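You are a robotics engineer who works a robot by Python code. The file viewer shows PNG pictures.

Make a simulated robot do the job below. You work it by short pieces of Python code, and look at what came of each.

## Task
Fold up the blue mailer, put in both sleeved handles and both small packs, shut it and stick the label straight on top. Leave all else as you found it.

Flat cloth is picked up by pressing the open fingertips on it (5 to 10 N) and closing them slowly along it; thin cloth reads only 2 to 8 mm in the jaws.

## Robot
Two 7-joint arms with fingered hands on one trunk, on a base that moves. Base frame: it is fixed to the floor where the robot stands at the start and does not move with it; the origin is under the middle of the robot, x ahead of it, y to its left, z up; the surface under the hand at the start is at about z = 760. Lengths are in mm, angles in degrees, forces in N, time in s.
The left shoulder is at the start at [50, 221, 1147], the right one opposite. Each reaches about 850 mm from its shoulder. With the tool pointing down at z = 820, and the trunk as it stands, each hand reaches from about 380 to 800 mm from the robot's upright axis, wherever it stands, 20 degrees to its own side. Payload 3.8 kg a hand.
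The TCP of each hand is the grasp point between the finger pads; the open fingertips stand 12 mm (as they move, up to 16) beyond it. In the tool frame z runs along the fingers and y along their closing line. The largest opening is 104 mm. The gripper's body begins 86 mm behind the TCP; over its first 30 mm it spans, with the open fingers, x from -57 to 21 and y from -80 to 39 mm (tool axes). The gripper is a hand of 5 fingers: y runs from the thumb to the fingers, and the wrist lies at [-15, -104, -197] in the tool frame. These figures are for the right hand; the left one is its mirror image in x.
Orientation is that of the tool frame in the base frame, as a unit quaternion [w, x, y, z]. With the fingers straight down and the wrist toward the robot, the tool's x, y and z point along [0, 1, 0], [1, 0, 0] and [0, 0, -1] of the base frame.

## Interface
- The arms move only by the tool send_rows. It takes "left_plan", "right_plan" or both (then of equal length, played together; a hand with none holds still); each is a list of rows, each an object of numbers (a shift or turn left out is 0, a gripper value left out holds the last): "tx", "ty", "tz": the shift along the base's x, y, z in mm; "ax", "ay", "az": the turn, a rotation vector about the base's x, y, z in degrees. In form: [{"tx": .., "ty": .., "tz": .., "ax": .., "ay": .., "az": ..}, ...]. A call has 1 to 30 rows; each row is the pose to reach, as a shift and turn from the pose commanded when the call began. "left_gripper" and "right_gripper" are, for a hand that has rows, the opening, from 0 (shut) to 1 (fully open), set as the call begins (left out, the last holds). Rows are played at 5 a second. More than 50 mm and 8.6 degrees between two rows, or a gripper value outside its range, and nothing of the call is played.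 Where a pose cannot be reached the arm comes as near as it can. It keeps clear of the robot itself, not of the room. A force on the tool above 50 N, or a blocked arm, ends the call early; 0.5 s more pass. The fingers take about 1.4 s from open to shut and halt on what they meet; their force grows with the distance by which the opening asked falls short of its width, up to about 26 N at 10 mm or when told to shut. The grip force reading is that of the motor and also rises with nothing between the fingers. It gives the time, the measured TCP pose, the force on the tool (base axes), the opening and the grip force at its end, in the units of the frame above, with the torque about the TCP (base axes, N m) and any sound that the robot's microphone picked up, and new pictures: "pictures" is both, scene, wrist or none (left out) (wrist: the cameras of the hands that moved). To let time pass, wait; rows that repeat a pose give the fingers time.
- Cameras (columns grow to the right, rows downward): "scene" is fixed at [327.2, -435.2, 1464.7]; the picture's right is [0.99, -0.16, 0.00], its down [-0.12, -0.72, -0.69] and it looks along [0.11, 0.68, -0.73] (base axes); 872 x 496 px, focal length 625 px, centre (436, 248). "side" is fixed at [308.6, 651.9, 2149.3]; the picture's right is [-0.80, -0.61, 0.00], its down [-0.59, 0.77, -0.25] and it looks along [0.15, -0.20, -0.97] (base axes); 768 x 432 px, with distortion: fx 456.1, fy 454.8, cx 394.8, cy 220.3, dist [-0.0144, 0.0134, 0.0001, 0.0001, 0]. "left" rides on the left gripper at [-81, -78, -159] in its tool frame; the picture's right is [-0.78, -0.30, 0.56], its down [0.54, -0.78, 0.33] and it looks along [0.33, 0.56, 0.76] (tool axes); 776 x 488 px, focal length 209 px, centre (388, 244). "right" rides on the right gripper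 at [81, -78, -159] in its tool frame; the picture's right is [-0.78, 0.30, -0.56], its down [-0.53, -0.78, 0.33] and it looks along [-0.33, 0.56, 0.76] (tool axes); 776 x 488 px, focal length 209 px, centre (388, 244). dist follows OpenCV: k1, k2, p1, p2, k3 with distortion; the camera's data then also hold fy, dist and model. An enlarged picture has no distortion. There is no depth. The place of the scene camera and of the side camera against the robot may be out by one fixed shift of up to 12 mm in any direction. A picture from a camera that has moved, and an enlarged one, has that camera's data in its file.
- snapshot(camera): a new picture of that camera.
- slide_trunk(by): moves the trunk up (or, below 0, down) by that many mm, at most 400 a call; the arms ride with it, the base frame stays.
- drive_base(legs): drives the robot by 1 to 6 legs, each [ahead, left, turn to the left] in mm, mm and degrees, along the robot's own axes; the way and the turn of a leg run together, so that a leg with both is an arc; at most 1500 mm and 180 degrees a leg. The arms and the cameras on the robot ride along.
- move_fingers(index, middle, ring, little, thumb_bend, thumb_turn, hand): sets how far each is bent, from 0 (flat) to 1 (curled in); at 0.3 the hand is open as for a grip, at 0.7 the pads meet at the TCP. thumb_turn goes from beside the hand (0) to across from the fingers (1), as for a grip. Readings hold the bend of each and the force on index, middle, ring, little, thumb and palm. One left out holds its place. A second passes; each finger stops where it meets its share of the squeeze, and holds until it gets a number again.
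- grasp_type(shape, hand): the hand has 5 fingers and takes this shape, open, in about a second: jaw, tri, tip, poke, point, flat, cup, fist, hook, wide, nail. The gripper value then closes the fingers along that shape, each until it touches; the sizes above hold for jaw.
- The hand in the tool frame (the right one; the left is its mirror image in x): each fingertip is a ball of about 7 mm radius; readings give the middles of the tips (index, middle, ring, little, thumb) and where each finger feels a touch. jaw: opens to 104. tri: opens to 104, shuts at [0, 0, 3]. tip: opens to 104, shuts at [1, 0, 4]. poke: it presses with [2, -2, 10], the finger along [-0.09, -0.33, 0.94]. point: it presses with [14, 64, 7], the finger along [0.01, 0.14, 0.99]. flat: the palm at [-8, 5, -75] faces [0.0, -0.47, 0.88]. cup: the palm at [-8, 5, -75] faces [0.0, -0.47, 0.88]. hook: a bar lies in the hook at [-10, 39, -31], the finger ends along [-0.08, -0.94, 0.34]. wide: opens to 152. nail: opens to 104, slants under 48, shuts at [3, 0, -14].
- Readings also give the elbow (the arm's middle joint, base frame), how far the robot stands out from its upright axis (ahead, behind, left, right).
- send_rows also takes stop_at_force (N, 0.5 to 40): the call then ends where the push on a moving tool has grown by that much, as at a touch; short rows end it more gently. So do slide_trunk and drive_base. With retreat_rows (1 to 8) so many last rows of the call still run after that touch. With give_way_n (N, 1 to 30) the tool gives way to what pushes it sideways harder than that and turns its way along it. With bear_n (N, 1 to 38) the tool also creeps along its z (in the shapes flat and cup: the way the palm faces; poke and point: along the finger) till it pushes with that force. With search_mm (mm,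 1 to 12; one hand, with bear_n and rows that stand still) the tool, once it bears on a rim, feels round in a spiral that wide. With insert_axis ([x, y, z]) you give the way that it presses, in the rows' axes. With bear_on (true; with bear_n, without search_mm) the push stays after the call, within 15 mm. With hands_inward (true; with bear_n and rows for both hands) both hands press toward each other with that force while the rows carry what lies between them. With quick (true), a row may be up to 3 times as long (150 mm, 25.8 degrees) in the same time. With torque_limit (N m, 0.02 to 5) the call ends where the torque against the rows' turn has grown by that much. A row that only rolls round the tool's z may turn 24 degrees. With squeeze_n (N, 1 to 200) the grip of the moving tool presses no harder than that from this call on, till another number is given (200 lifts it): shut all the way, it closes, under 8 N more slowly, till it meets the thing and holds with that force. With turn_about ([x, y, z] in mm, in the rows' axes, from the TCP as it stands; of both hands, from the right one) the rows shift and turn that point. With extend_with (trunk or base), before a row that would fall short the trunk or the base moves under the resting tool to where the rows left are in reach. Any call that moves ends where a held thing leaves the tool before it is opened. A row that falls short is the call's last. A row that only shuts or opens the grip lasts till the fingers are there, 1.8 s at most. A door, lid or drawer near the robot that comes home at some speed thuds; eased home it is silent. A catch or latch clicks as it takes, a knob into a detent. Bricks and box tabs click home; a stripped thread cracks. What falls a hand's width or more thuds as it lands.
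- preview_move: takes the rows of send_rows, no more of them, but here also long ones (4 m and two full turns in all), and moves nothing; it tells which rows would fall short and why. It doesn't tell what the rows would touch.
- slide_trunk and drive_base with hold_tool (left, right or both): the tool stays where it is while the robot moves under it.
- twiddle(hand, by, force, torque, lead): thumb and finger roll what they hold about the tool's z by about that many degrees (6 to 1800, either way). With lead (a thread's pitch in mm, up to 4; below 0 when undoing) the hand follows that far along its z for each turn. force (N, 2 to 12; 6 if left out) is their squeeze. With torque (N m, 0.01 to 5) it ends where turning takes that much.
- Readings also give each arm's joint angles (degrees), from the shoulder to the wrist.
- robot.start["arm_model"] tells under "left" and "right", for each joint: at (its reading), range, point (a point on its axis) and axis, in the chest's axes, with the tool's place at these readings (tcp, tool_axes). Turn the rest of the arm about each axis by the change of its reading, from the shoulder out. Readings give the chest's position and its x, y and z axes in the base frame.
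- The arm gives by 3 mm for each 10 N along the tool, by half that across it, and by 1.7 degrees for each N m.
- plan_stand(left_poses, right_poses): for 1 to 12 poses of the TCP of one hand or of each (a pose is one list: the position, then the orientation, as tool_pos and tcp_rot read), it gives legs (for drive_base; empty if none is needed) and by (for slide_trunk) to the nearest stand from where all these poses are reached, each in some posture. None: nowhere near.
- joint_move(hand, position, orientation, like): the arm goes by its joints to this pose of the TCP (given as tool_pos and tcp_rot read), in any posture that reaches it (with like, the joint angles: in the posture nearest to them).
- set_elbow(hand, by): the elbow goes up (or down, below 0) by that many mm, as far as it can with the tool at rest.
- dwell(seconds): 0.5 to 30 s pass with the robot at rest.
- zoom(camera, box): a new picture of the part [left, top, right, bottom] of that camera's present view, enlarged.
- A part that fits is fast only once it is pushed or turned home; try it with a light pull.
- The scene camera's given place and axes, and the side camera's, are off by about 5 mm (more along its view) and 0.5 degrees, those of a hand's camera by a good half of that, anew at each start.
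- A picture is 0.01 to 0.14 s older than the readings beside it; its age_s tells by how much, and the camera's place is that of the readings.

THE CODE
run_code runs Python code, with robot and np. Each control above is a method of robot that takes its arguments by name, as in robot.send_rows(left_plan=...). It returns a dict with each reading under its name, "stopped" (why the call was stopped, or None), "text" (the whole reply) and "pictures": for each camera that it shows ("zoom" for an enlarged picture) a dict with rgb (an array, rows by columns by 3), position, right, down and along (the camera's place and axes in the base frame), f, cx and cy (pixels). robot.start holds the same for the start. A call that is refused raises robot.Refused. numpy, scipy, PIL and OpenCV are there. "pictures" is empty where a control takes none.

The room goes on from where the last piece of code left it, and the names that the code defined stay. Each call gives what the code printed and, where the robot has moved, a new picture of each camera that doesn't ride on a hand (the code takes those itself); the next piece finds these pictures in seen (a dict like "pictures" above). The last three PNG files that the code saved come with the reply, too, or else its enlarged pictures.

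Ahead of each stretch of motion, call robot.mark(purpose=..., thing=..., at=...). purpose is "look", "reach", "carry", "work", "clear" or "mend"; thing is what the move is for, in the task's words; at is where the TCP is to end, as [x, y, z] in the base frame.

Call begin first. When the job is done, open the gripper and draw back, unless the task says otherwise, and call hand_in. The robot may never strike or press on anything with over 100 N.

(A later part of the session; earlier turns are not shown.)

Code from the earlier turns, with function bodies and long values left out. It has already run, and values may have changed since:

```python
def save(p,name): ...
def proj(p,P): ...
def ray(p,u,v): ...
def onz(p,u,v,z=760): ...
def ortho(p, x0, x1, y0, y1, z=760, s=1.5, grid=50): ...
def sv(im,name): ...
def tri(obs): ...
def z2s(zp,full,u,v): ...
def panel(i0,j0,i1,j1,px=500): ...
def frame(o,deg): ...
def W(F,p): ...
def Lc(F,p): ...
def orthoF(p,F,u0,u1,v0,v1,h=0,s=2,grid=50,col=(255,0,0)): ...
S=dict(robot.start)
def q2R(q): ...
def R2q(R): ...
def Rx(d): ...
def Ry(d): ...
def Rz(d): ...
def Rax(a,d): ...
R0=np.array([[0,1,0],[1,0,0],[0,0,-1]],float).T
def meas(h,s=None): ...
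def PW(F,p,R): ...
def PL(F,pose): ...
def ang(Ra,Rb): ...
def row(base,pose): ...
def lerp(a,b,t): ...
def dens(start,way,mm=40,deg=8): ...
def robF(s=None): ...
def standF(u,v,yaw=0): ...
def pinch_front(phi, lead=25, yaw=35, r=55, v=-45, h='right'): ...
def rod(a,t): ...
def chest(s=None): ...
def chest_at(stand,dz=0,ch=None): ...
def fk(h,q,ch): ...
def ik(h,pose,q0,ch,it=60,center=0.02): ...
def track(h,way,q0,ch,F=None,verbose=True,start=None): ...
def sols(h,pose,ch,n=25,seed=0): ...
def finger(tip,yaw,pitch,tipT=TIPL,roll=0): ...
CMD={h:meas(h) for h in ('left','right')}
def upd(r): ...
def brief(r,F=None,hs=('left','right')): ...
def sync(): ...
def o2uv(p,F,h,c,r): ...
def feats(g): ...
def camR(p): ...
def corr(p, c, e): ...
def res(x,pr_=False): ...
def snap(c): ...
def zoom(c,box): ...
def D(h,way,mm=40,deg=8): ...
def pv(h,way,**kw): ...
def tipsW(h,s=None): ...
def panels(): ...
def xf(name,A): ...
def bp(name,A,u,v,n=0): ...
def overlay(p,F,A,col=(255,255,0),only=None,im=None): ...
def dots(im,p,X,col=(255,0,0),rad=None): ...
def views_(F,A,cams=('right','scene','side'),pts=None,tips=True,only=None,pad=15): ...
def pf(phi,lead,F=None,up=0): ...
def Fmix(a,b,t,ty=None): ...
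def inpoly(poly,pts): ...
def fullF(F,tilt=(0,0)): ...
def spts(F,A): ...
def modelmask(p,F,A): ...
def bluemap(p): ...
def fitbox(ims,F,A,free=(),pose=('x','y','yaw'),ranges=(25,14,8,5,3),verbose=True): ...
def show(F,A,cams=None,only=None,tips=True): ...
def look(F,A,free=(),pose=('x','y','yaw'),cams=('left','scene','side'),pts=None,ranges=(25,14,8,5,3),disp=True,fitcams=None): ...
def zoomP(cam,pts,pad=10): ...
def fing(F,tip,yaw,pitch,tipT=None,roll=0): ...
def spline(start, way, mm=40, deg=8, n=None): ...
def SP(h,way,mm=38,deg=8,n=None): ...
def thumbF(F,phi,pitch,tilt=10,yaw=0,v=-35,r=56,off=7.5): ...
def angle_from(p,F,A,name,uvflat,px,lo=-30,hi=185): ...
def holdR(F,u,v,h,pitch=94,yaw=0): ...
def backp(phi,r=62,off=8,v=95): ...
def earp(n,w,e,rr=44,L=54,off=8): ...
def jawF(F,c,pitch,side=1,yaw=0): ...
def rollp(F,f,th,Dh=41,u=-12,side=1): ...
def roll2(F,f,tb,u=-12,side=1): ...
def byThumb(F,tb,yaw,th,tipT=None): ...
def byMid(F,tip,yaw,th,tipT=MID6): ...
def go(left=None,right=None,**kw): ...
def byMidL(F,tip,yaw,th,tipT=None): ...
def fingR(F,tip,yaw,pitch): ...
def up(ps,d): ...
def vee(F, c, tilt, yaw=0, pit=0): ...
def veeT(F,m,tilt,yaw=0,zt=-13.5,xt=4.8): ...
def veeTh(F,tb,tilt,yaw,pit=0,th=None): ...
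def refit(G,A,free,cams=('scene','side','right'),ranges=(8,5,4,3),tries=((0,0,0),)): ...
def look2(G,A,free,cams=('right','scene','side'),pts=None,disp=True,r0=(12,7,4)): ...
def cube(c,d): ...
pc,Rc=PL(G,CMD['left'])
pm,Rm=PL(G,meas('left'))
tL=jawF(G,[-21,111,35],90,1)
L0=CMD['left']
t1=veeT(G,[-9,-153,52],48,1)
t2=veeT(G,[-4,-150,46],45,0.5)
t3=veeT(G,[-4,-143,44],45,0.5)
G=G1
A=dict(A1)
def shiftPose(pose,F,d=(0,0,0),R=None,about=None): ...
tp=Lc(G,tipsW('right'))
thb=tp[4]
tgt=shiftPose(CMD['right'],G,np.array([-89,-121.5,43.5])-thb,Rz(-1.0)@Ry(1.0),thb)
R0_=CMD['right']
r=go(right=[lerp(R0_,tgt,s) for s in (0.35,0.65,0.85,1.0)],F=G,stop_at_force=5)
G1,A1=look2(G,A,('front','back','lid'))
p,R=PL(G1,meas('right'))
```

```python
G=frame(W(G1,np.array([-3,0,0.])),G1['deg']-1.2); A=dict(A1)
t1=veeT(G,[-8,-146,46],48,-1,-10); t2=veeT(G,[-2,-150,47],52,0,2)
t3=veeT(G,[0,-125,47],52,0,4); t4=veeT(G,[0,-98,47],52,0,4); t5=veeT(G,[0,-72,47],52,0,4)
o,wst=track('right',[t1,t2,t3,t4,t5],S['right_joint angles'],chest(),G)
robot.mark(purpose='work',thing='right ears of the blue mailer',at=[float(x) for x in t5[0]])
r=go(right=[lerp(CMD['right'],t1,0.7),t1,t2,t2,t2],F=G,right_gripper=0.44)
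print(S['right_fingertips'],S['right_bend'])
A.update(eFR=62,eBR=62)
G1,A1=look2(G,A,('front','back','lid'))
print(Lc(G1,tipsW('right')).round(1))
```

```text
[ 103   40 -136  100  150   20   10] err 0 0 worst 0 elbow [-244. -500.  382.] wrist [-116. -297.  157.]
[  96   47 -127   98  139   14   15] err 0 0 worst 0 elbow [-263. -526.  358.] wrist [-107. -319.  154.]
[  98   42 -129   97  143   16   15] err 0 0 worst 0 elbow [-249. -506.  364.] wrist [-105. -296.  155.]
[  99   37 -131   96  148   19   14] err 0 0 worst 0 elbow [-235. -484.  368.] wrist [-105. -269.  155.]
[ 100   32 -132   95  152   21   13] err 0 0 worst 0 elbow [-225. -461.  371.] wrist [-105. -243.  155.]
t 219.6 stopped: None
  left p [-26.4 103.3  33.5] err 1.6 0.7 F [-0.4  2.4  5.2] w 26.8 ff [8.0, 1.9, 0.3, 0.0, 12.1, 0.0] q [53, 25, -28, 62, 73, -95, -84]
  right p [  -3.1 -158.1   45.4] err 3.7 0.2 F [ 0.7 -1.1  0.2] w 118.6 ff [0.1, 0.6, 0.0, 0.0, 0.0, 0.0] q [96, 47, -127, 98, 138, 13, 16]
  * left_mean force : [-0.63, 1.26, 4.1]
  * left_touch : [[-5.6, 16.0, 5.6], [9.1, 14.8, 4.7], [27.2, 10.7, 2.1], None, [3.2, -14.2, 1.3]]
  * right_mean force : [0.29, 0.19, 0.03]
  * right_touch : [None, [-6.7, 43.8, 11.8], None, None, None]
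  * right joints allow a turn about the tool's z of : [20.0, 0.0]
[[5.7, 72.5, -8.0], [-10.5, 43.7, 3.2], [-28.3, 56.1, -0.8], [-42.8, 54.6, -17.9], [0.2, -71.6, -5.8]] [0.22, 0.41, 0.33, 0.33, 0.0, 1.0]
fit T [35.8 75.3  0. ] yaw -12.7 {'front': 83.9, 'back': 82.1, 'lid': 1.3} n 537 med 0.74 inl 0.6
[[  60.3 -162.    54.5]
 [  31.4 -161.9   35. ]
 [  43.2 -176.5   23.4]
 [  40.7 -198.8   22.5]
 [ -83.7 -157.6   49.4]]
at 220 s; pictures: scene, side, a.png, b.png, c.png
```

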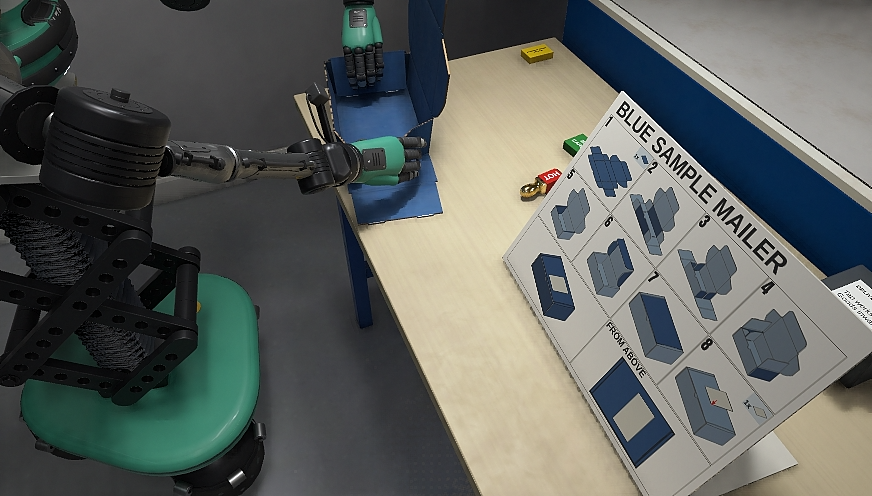

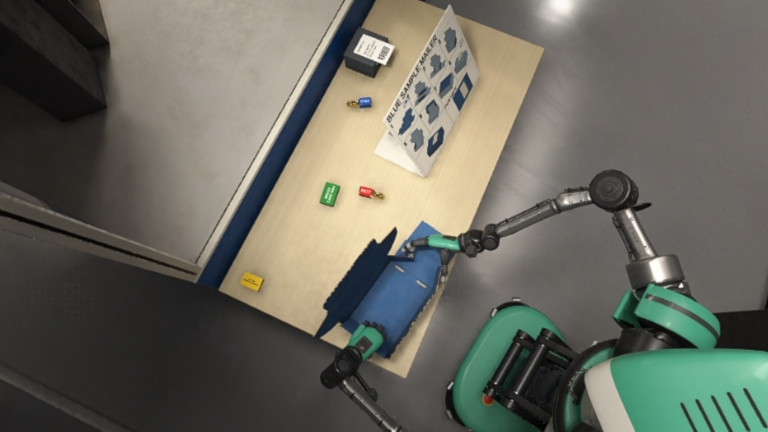

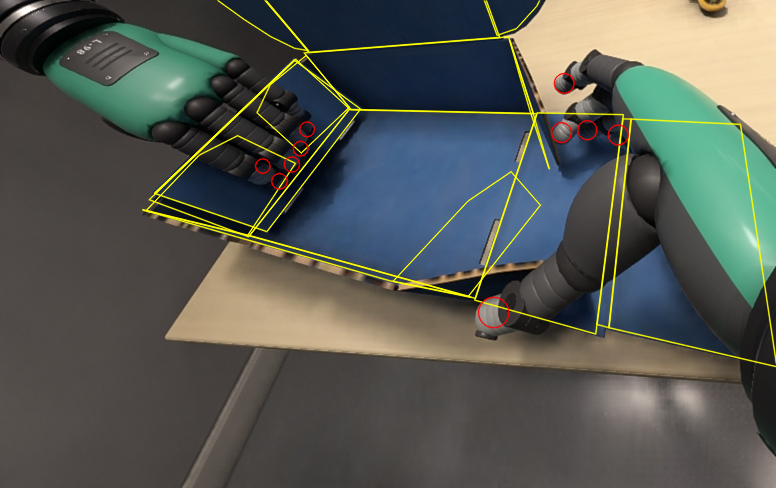

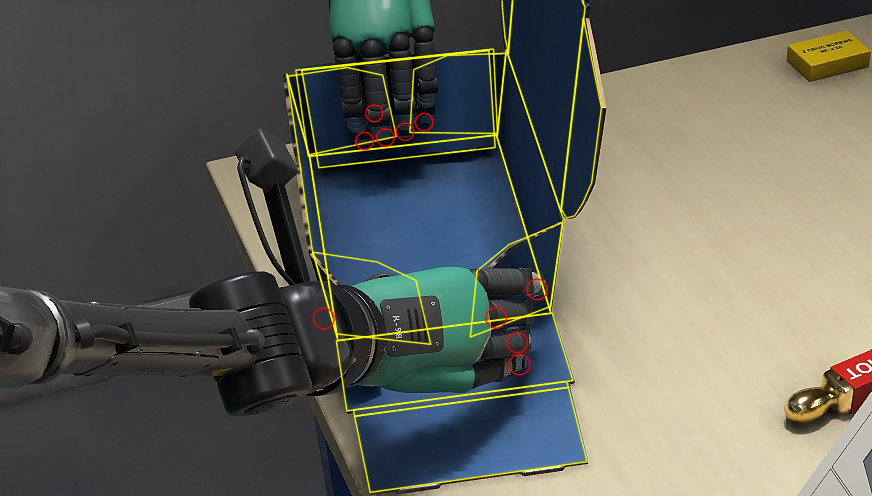

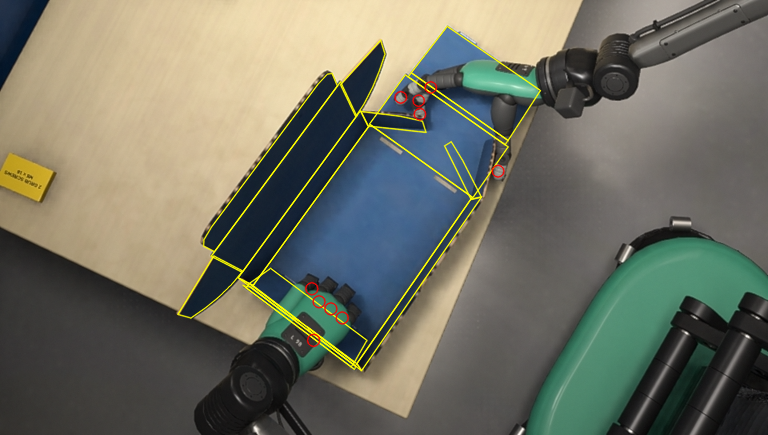

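```python
G=G1; A=dict(A1)
t2=veeT(G,[0,-143,47],52,0,2); t3=veeT(G,[0,-138,47],52,0,3)
r=go(right=[lerp(CMD['right'],t2,0.6),t2,t3,t3,t3],F=G,right_gripper=0.44)
print(S['right_fingertips'],S['right_bend'])
A.update(eFR=72,eBR=72)
G1,A1=look2(G,A,('front','back','lid'))
print(Lc(G1,tipsW('right')).round(1))
```

```text
t 221.9 stopped: None
  left p [-24.7 106.3  33.4] err 1.7 0.3 F [0.1 1.7 3.4] w 26.7 ff [8.4, 2.0, 0.3, 0.0, 11.9, 0.0] q [53, 25, -27, 62, 73, -95, -84]
  right p [  -1.3 -146.3   45.6] err 3.1 0.3 F [ 0.4 -0.2  0.6] w 121.0 ff [0.0, 0.5, 0.0, 0.0, 0.8, 0.1] q [92, 46, -122, 94, 134, 8, 18]
  * left_mean force : [-0.92, 1.47, 4.44]
  * left_touch : [[-6.9, 16.8, 4.8], [9.9, 14.8, 4.3], None, None, [3.4, -13.3, 1.9]]
  * right_mean force : [-0.04, -1.28, 0.06]
  * right_touch : [None, [-7.9, 42.1, 11.9], None, None, [1.2, -49.8, -24.0]]
  * right joints allow a turn about the tool's z of : [20.0, 0.0]
[[4.7, 70.8, -5.5], [-11.9, 42.0, 3.5], [-27.5, 54.4, 0.4], [-43.4, 52.6, -16.8], [0.8, -70.0, -4.8]] [0.23, 0.43, 0.34, 0.35, 0.12, 1.0]
fit T [36.2 75.2  0. ] yaw -12.7 {'front': 83.8, 'back': 82.6, 'lid': 0.8} n 483 med 0.75 inl 0.58
[[  69.  -147.7   52.3]
 [  40.1 -150.8   33.8]
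 [  52.5 -162.8   23.4]
 [  50.7 -186.2   21.4]
 [ -71.8 -149.6   49.6]]
at 222 s; pictures: scene, side, a.png, b.png, c.png
```

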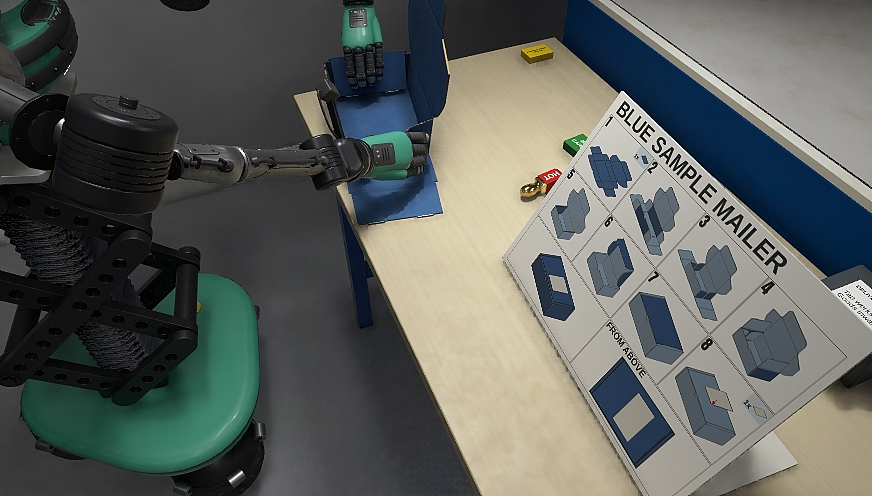

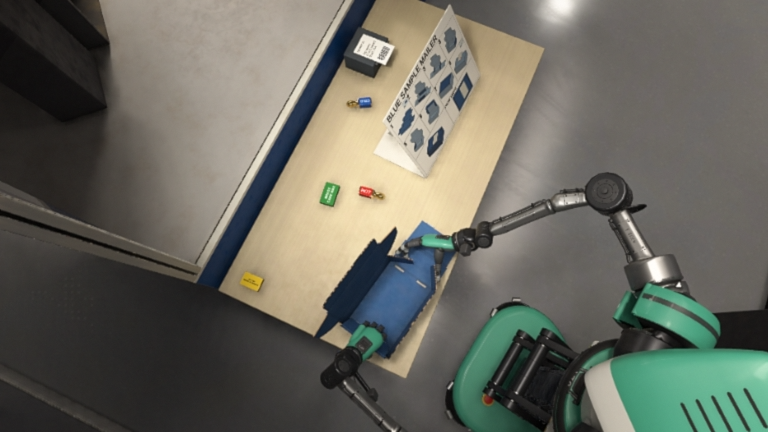

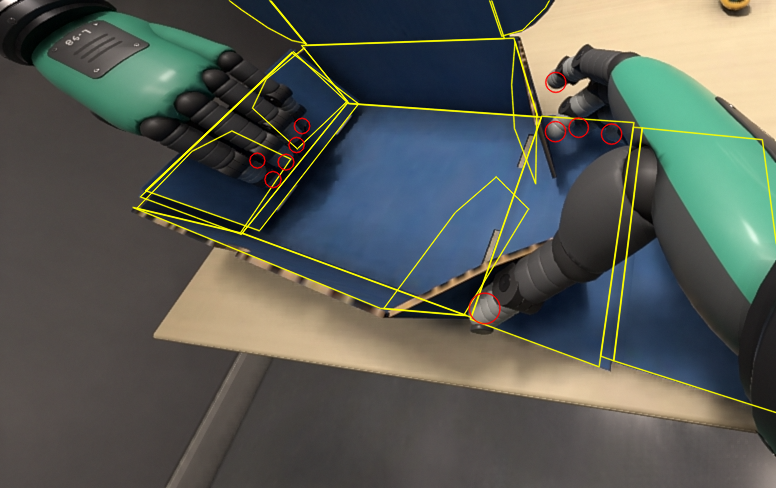

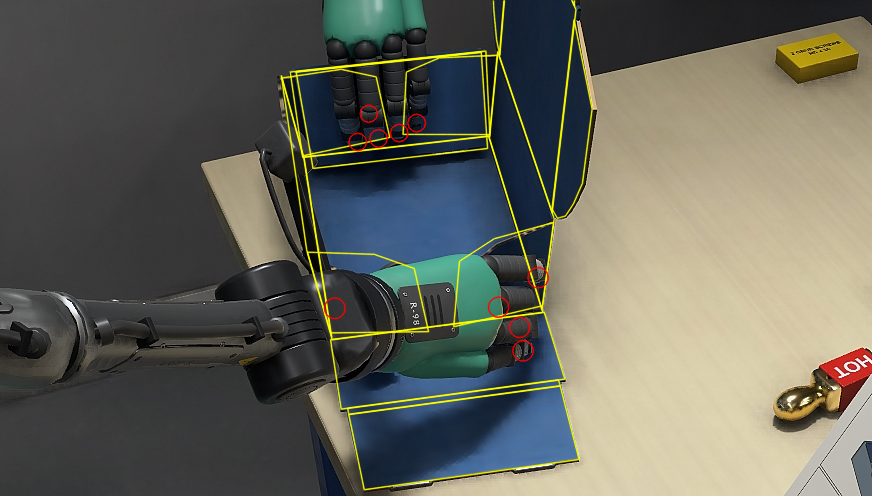

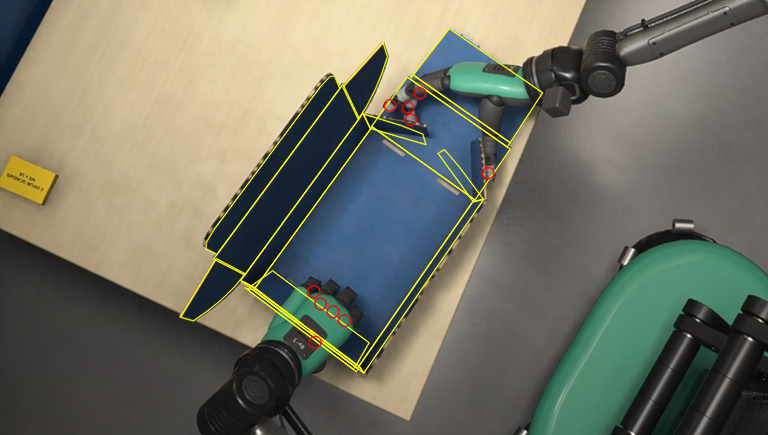

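```python
G=G1; A=dict(A1)
r=upd(robot.grasp_type(shape='jaw',hand='right')); brief(r,G)
print(S['right_fingertips'],S['right_bend'])
G1,A1=look2(G,A,('front','back','lid'),disp=False)
print(Lc(G1,tipsW('right')).round(1))
G=G1
t3=veeT(G,[-2,-122,47],52,0,3); t4=veeT(G,[-2,-105,47],52,0,3)
if abs(S['right_fingertips'][4][1])<64:
    r=go(right=[t3,t4],F=G,right_gripper=0.8)
    print(S['right_fingertips'],S['right_bend'])
    A.update(eFR=115,eBR=115)
G1,A1=look2(G,A,('front','back','lid'))
print(Lc(G1,tipsW('right')).round(1))
```

```text
t 222.8 stopped: None
  left p [-25.  106.4  33.4] err 1.7 0.3 F [-0.7  1.1  3.7] w 26.3 ff [8.4, 1.9, 0.3, 0.0, 11.8, 0.1] q [53, 25, -27, 63, 73, -95, -84]
  right p [  -1.7 -146.5   46. ] err 3.3 0.4 F [-1.  -1.3  0.3] w 100.3 ff [1.0, 0.0, 0.1, 0.0, 1.7, 0.1] q [92, 46, -121, 94, 134, 8, 18]
  * left_touch : [[-7.1, 16.7, 4.3], [9.7, 14.7, 4.3], None, None, [5.0, -12.9, 2.0]]
  * right_touch : [[8.9, 55.9, 5.8], None, None, None, [-0.9, -58.5, 3.0]]
[[6.3, 58.6, 1.7], [-10.9, 57.0, 3.7], [-27.4, 59.6, 0.6], [-42.6, 54.1, -16.6], [-3.8, -62.4, 0.1]] [0.31, 0.32, 0.3, 0.33, 0.3, 0.99]
fit T [36.6 75.2  0. ] yaw -12.5 {'front': 83.8, 'back': 82.6, 'lid': 0.8} n 491 med 0.75 inl 0.58
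[[  56.2 -141.5   49.5]
 [  54.5 -150.5   34.7]
 [  57.  -163.1   23.6]
 [  51.4 -186.    22.2]
 [ -64.9 -148.7   43.4]]
t 223.7 stopped: None
  left p [-25.1 107.7  33.9] err 2.1 0.4 F [-1.4  1.6  4.8] w 26.3 ff [7.5, 1.7, 0.3, 0.0, 11.8, 0.0] q [53, 25, -27, 63, 73, -95, -84]
  right p [  -1.2 -114.1   47.1] err 4.7 0.5 F [ 0.1 -2.4  0.5] w 89.9 ff [0.8, 0.1, 0.1, 0.0, 1.1, 0.0] q [96, 40, -126, 93, 139, 12, 17]
  * left_touch : [[-7.2, 15.6, 4.9], [10.3, 14.6, 4.4], [27.7, 11.9, 2.9], None, [3.1, -13.3, 2.1]]
  * right_touch : [[10.4, 48.7, 11.9], None, None, None, [1.6, -53.1, 11.5]]
  * right joints allow a turn about the tool's z of : [20.0, 0.0]
[[6.3, 43.7, 4.8], [-11.2, 52.7, 3.5], [-28.2, 48.8, -0.6], [-42.6, 48.9, -14.6], [-0.8, -46.2, 4.7]] [0.41, 0.36, 0.38, 0.38, 0.35, 0.99]
fit T [35.9 75.9  0. ] yaw -13.2 {'front': 84.5, 'back': 82.5, 'lid': 0.9} n 485 med 0.86 inl 0.52
[[  44.6 -106.    49. ]
 [  53.8 -117.6   35.9]
 [  50.2 -131.4   25.1]
 [  50.7 -151.3   22.3]
 [ -45.2 -112.3   43.7]]
at 224 s; pictures: scene, side, a.png, b.png, c.png
```

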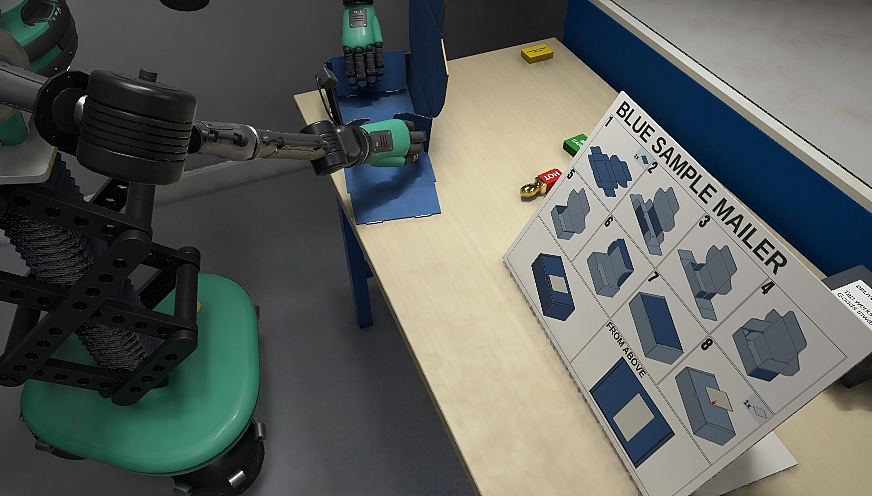

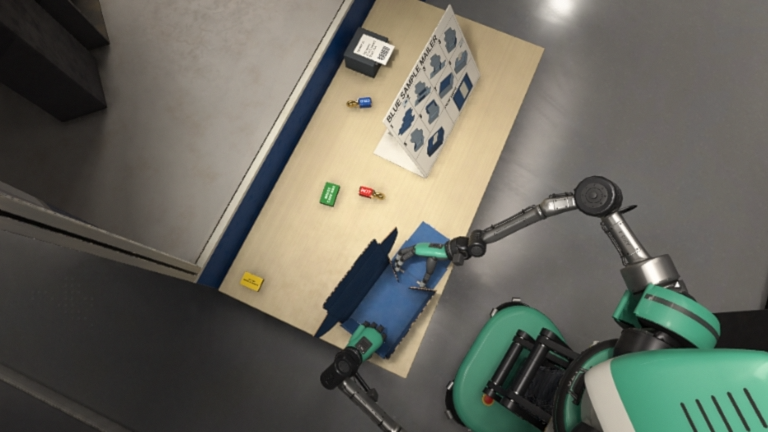

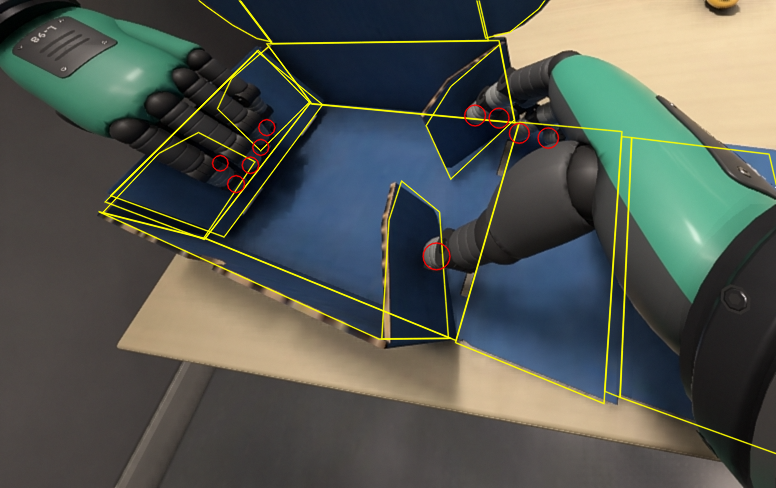

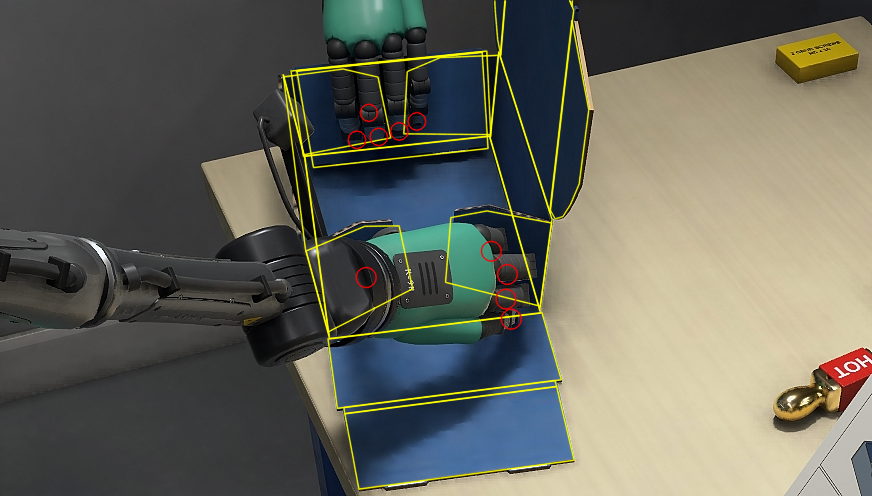

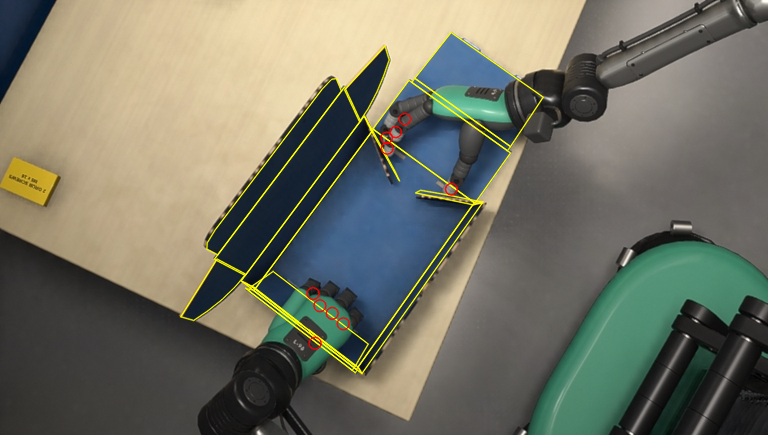

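```python
G=G1; A=dict(A1)
t5=veeT(G,[-1,-84,47],52,-1.5,3); t6=veeT(G,[-1,-62,47],52,-1.5,3)
r=go(right=[t5,t6,t6],F=G,right_gripper=1.0)
print(Lc(G,tipsW('right')).round(1))
A.update(eFR=160,eBR=160)
G1,A1=look2(G,A,('front','back','lid','eFR','eBR'),r0=(7,4))
print(Lc(G1,tipsW('right')).round(1))
```

```text
t 225.8 stopped: None
  left p [-26.9 107.2  33.1] err 3.3 0.5 F [-1.2  1.   4.4] w 26.4 ff [7.5, 2.9, 0.7, 0.1, 12.7, 0.1] q [53, 25, -27, 63, 73, -95, -84]
  right p [ -1.1 -69.8  47.3] err 3.5 0.4 F [-0.  -0.7 -0.5] w 101.2 ff [0.3, 0.5, 0.0, 0.0, 0.7, 0.1] q [100, 30, -132, 93, 151, 20, 16]
  * left_touch : [[-6.9, 16.1, 5.4], [10.7, 14.2, 4.8], [26.9, 11.1, 2.1], None, [5.2, -13.1, 1.9]]
  * right_touch : [[10.4, 65.5, 7.7], [-11.3, 72.0, -9.5], None, None, [3.8, -70.6, 5.0]]
  * right joints allow a turn about the tool's z of : [10.0, -10.0]
[[  58.1  -65.1   49. ]
 [  57.3  -74.8   36.1]
 [  57.   -88.    24.9]
 [  53.8 -112.    24.7]
 [ -62.6  -67.4   46.6]]
fit T [34.8 75.1  0. ] yaw -14.0 {'front': 84.1, 'back': 82.6, 'lid': 0.9, 'eFR': 160.0, 'eBR': 160.0} n 494 med 0.75 inl 0.57
[[  59.8  -63.3   49. ]
 [  59.2  -73.    36.1]
 [  59.   -86.3   24.9]
 [  56.1 -110.3   24.7]
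 [ -60.9  -67.2   46.6]]
at 226 s; pictures: scene, side, a.png, b.png, c.png
```

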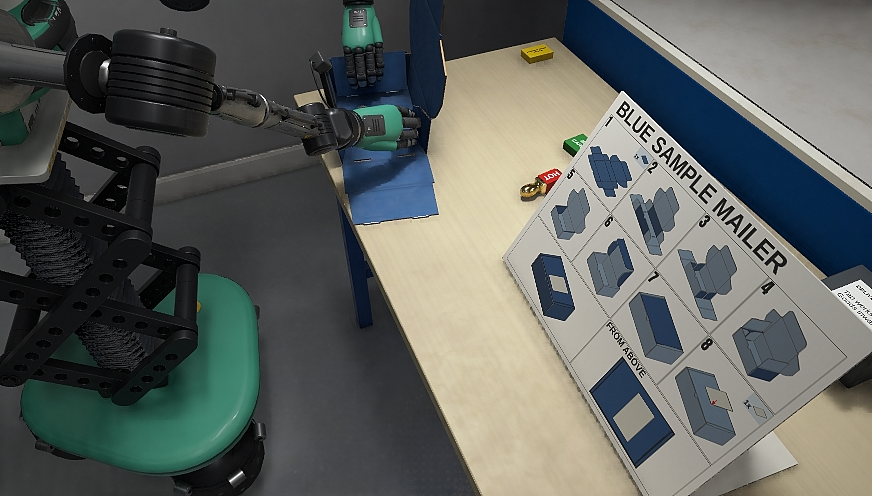

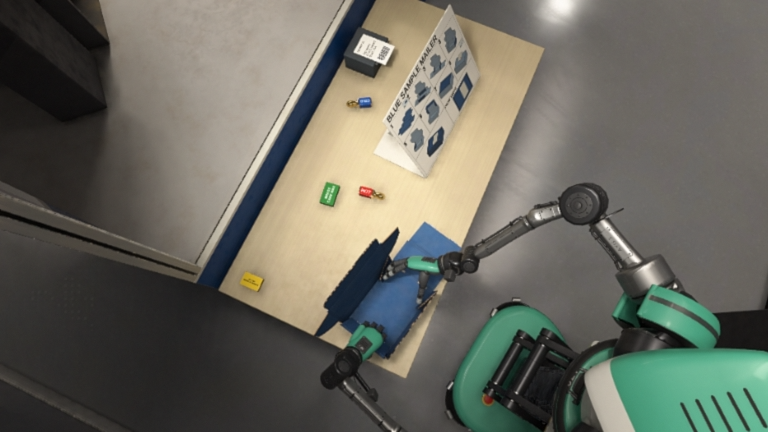

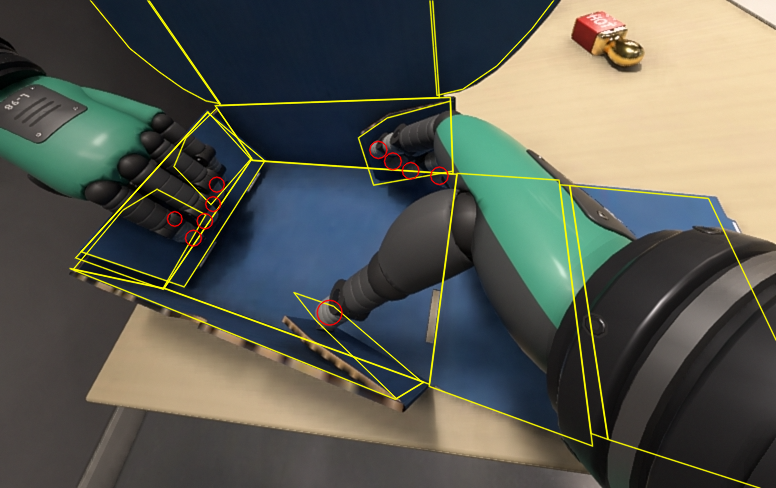

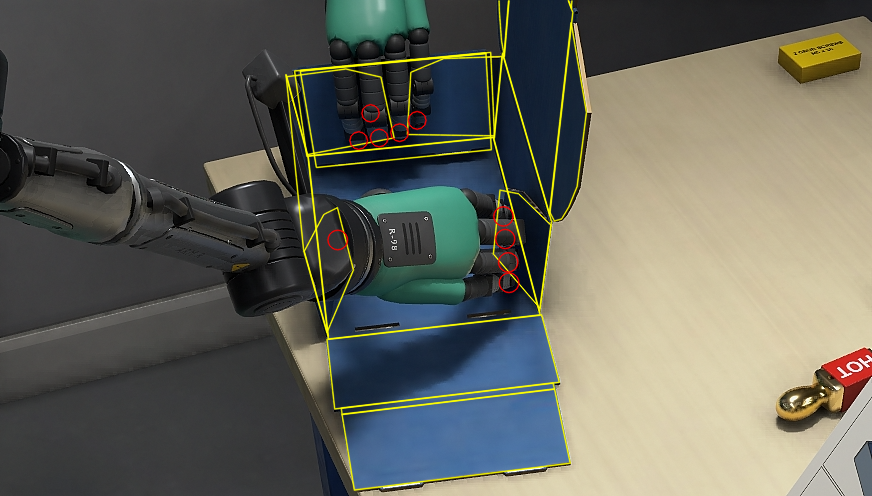

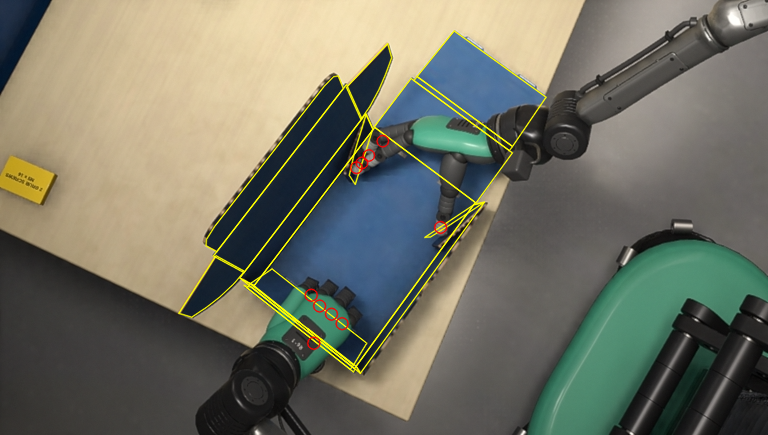

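```python
G=G1; A=dict(A1)
way=[veeT(G,[-1,-98,50],52,0,3),veeT(G,[-6,-132,60],54,0,3),veeT(G,[-24,-146,74],55,0,3)]
robot.mark(purpose='clear',thing='right ears of the blue mailer',at=[float(x) for x in way[-1][0]])
r=go(right=SP('right',way,30,8),F=G)
r=upd(robot.grasp_type(shape='wide',hand='right')); brief(r,G)
print(S['right_fingertips'],S['right_bend'])
A.update(eFR=90,eBR=90)
G1,A1=look2(G,A,('front','back','lid','eFR','eBR'),r0=(9,6,4))
print(Lc(G1,tipsW('right')).round(1))
```

```text
t 227.1 stopped: None
  left p [-27.6 107.4  32.8] err 3.2 0.3 F [-1.1  0.9  4. ] w 26.3 ff [7.5, 3.6, 1.0, 0.0, 13.1, 0.0] q [53, 25, -27, 62, 73, -95, -84]
  right p [ -24.1 -155.8   73.3] err 4.9 0.2 F [ 0.7 -0.5  0.3] w 96.8 ff [0.0, 0.0, 0.0, 0.0, 0.0, 0.1] q [98, 52, -126, 104, 136, 13, 18]
  * left_touch : [[-5.7, 14.6, 4.7], [10.1, 13.3, 4.7], [26.9, 11.5, 0.8], None, [5.8, -13.2, 2.2]]
  * right joints allow a turn about the tool's z of : [20.0, 0.0]
t 228.0 stopped: None
  left p [-27.4 107.5  32.9] err 3.1 0.3 F [0.2 1.5 3.2] w 25.6 ff [8.4, 3.2, 0.8, 0.0, 13.3, 0.0] q [53, 25, -27, 62, 73, -95, -84]
  right p [ -24.  -156.    72.9] err 5.0 0.2 F [ 0.5 -0.5  0. ] w 151.6 ff [0.1, 0.0, 0.0, 0.0, 0.1, 0.1] q [97, 52, -125, 104, 135, 12, 18]
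  * left_touch : [[-6.8, 14.7, 5.1], [9.9, 14.0, 5.2], [26.6, 11.0, 1.6], None, [5.0, -13.0, 2.3]]
[[6.0, 81.5, -13.6], [-10.8, 82.1, -12.5], [-27.4, 79.3, -12.9], [-44.2, 74.3, -34.4], [-1.3, -82.8, -13.8]] [0.15, 0.16, 0.16, 0.05, 0.0, 1.0]
fit T [33.3 74.5  0. ] yaw -14.6 {'front': 84.1, 'back': 82.4, 'lid': 1.1, 'eFR': 107.3, 'eBR': 95.6} n 615 med 0.75 inl 0.58
[[  60.5 -162.    85.8]
 [  61.2 -170.7   71.4]
 [  58.5 -180.6   58. ]
 [  53.9 -207.9   56.5]
 [-103.8 -168.3   79.5]]
at 228 s; pictures: scene, side, a.png, b.png, c.png
```

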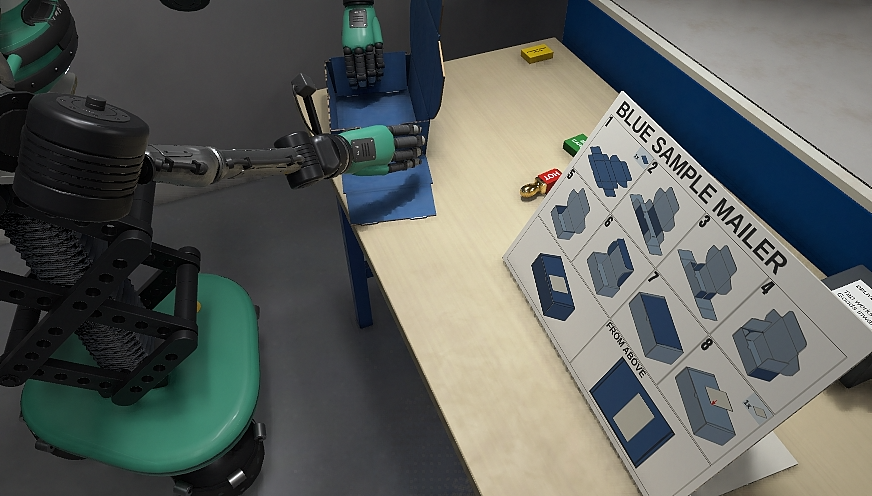

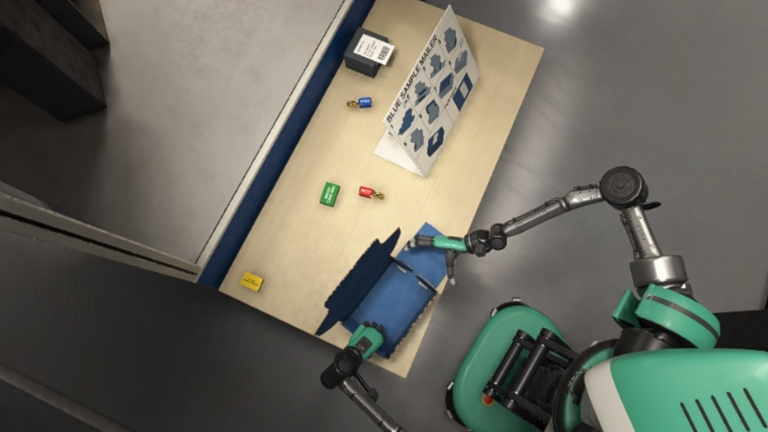

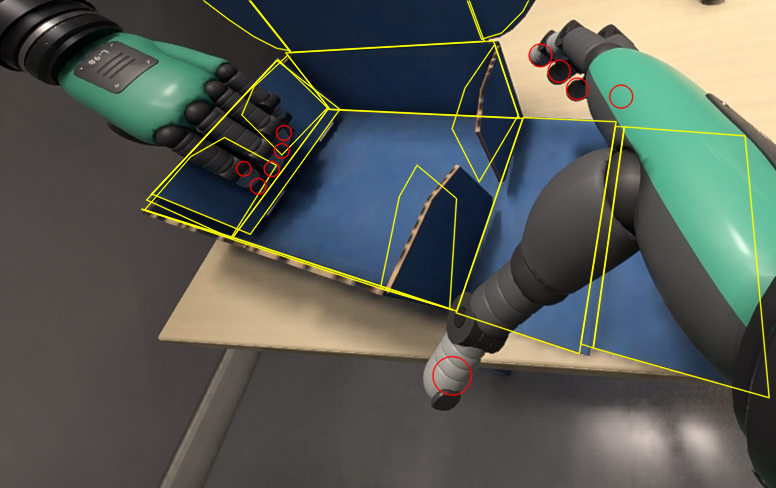

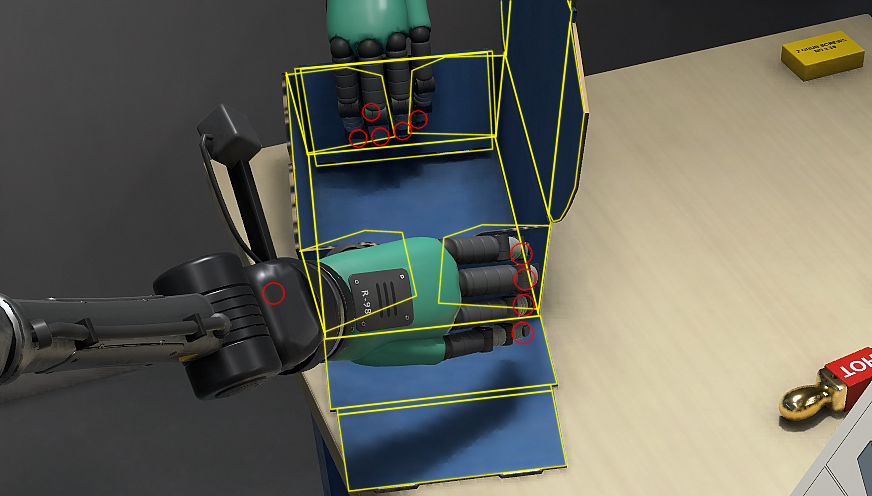

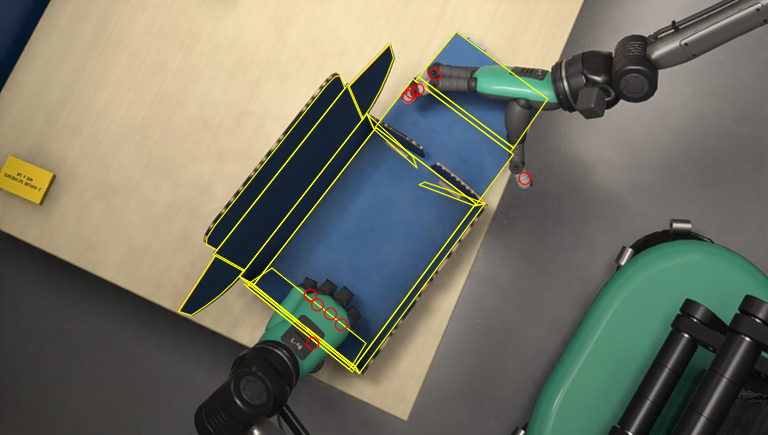

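```python
G=G1; A=dict(A1); A.update(eFR=84,eBR=84)
IDX=np.array([6,73,-6.5]); THW=np.array([-0.5,-75,-7.5])
def veeI(F,ip,tilt,yaw,pit,tip=None):
    R=Rz(yaw)@Ry(pit)@Rx(tilt)@R0
    return PW(F,np.array(ip,float)-R@(IDX if tip is None else tip),R)
errR=Lc(G,meas('right')[0])-Lc(G,CMD['right'][0]); print('err',errR.round(1))
h1=veeI(G,np.array([49,-135,89])-errR,52,-3,-3); h2=veeI(G,np.array([47,-110,88.5])-errR,50,-5,-5)
for w in (h1,h2):
    p,R=PL(G,w); print((p+errR+R@IDX).round(),(p+errR+R@THW).round())
o,wst=track('right',[h1,h2],S['right_joint angles'],chest(),G)
robot.mark(purpose='reach',thing='long walls of the blue mailer',at=[float(x) for x in h2[0]])
r=go(right=[lerp(CMD['right'],h1,0.5),h1,lerp(h1,h2,0.6),h2],F=G,right_gripper=0.88)
print(S['right_fingertips'],S['right_bend'])
A.update(eBR=100)
G1,A1=look2(G,A,('front','back','lid'),r0=(9,6,4))
print(Lc(G1,tipsW('right')).round(1))
p,R=PL(G1,meas('right')); print([None if t is None else (p+R@np.array(t)).round(1) for t in S['right_touch']])
```

```text
err [ 1.1 -4.7  1.1]
[  49. -135.   89.] [ -99. -132.   77.]
[  47. -110.   88.] [-100. -102.   71.]
[ 105   43 -135  108  152   26    8] err 0 0 worst 0 elbow [-257. -508.  392.] wrist [-143. -284.  179.]
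[ 104   38 -134  108  161   33    0] err 0 0 worst 0 elbow [-242. -484.  390.] wrist [-153. -248.  178.]
t 229.3 stopped: None
  left p [-27.1 108.   32.8] err 3.1 0.3 F [0.2 0.8 2.9] w 25.7 ff [8.1, 3.1, 0.9, 0.1, 13.2, 0.0] q [53, 25, -27, 63, 73, -95, -84]
  right p [-24.9 -99.6  72.4] err 1.9 0.6 F [-0.5 -1.   0.2] w 134.5 ff [0.0, 0.3, 0.1, 0.0, 0.6, 0.0] q [109, 35, -139, 108, 158, 34, 8]
  * left_touch : [[-6.9, 15.4, 4.8], [10.2, 14.0, 4.2], [27.3, 11.1, 0.7], None, [3.6, -12.9, 2.5]]
  * right_touch : [None, None, None, None, [-7.8, -61.6, -21.2]]
  * right joints allow a turn about the tool's z of : [0.0, -290.0]
[[6.2, 70.7, -4.4], [-10.9, 72.8, -5.3], [-28.3, 72.9, -8.6], [-44.0, 69.9, -31.0], [1.3, -73.7, -7.0]] [0.24, 0.22, 0.21, 0.12, 0.0, 1.0]
fit T [33.1 74.1  0. ] yaw -14.8 {'front': 83.6, 'back': 82.6, 'lid': 1.0} n 532 med 0.74 inl 0.64
[[  45.2 -103.8   85.9]
 [  47.5 -115.7   73.5]
 [  47.5 -129.4   62.3]
 [  42.4 -156.3   64.3]
 [ -98.5  -98.4   71.7]]
[None, None, None, None, array([ -87.9, -115.9,   74.8])]
at 229 s; pictures: scene, side, a.png, b.png, c.png
```

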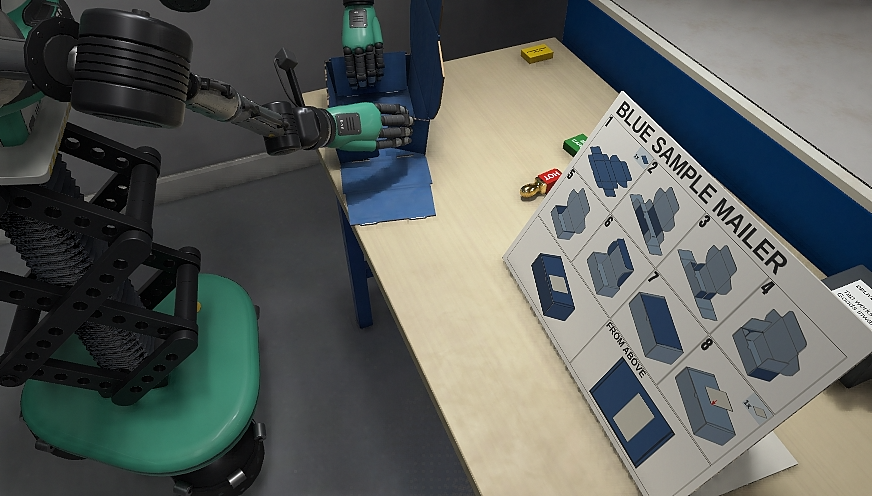

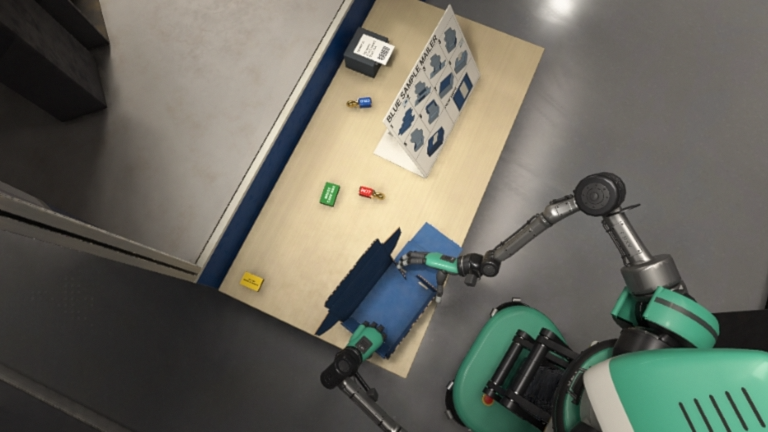

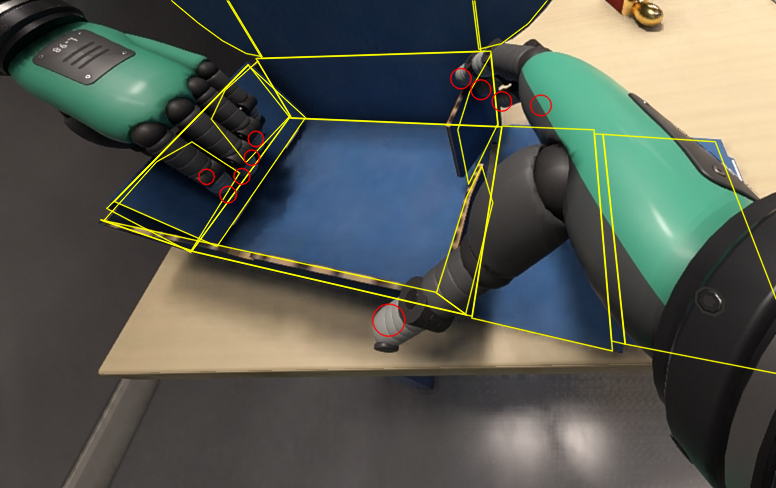

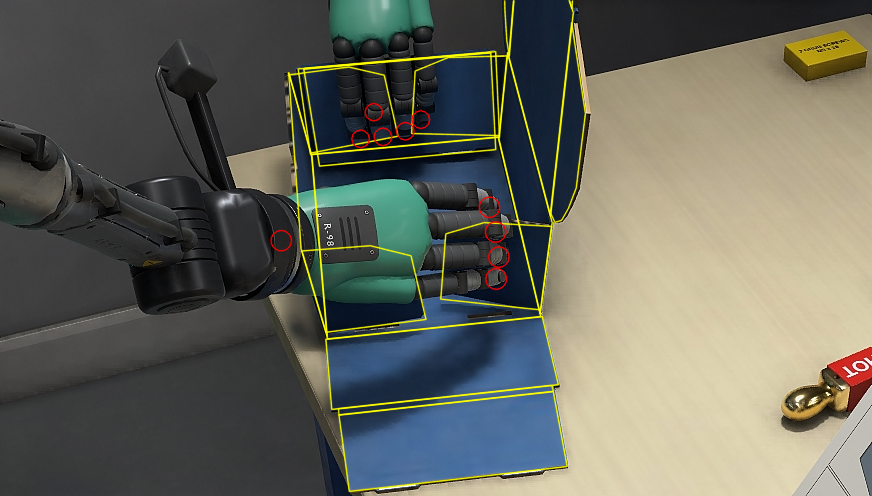

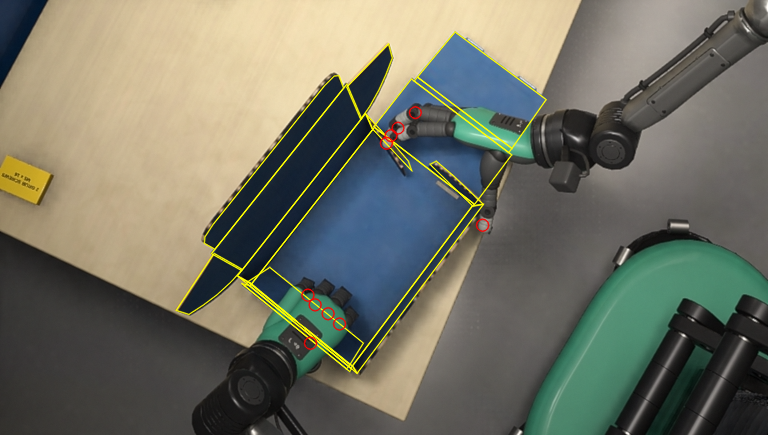

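```python
G=G1; A=dict(A1); A['eBR']=106
thb=Lc(G,tipsW('right'))[4]
tgt=shiftPose(CMD['right'],G,[0,0,-3],Ry(1.2),thb)
robot.mark(purpose='work',thing='long walls of the blue mailer',at=[float(x) for x in tgt[0]])
r=go(right=[tgt,tgt],F=G,squeeze_n=26)
p,R=PL(G,meas('right')); print([None if t is None else (p+R@np.array(t)).round(1) for t in S['right_touch']])
print(Lc(G,tipsW('right')).round(1))
```

```text
t 230.2 stopped: None
  left p [-26.3 107.7  33.1] err 2.2 0.3 F [-0.3  0.1  3. ] w 24.9 ff [8.2, 2.9, 0.9, 0.0, 12.3, 0.1] q [53, 25, -27, 63, 73, -95, -84]
  right p [ -23.3 -101.9   70.2] err 5.3 0.4 F [-0.6  0.1  5.1] w 129.0 ff [2.0, 0.3, 0.1, 0.0, 1.9, 0.0] q [109, 34, -139, 108, 159, 33, 8]
  * left_touch : [[-5.4, 15.2, 5.0], [10.0, 13.6, 3.9], [26.4, 11.1, 1.2], None, [5.2, -13.0, 2.0]]
  * right_touch : [[3.1, 68.6, 0.5], None, None, None, [-6.0, -59.6, -23.2]]
  * right joints allow a turn about the tool's z of : [0.0, -290.0]
[array([  45. , -104.6,   76.9]), None, None, None, array([ -84.9, -118.9,   76.5])]
[[  44.5 -104.5   82.3]
 [  46.5 -116.5   68.9]
 [  40.5 -127.5   55.6]
 [  37.4 -153.    55.5]
 [ -96.   -99.7   70. ]]
at 230 s; pictures: scene, side
```

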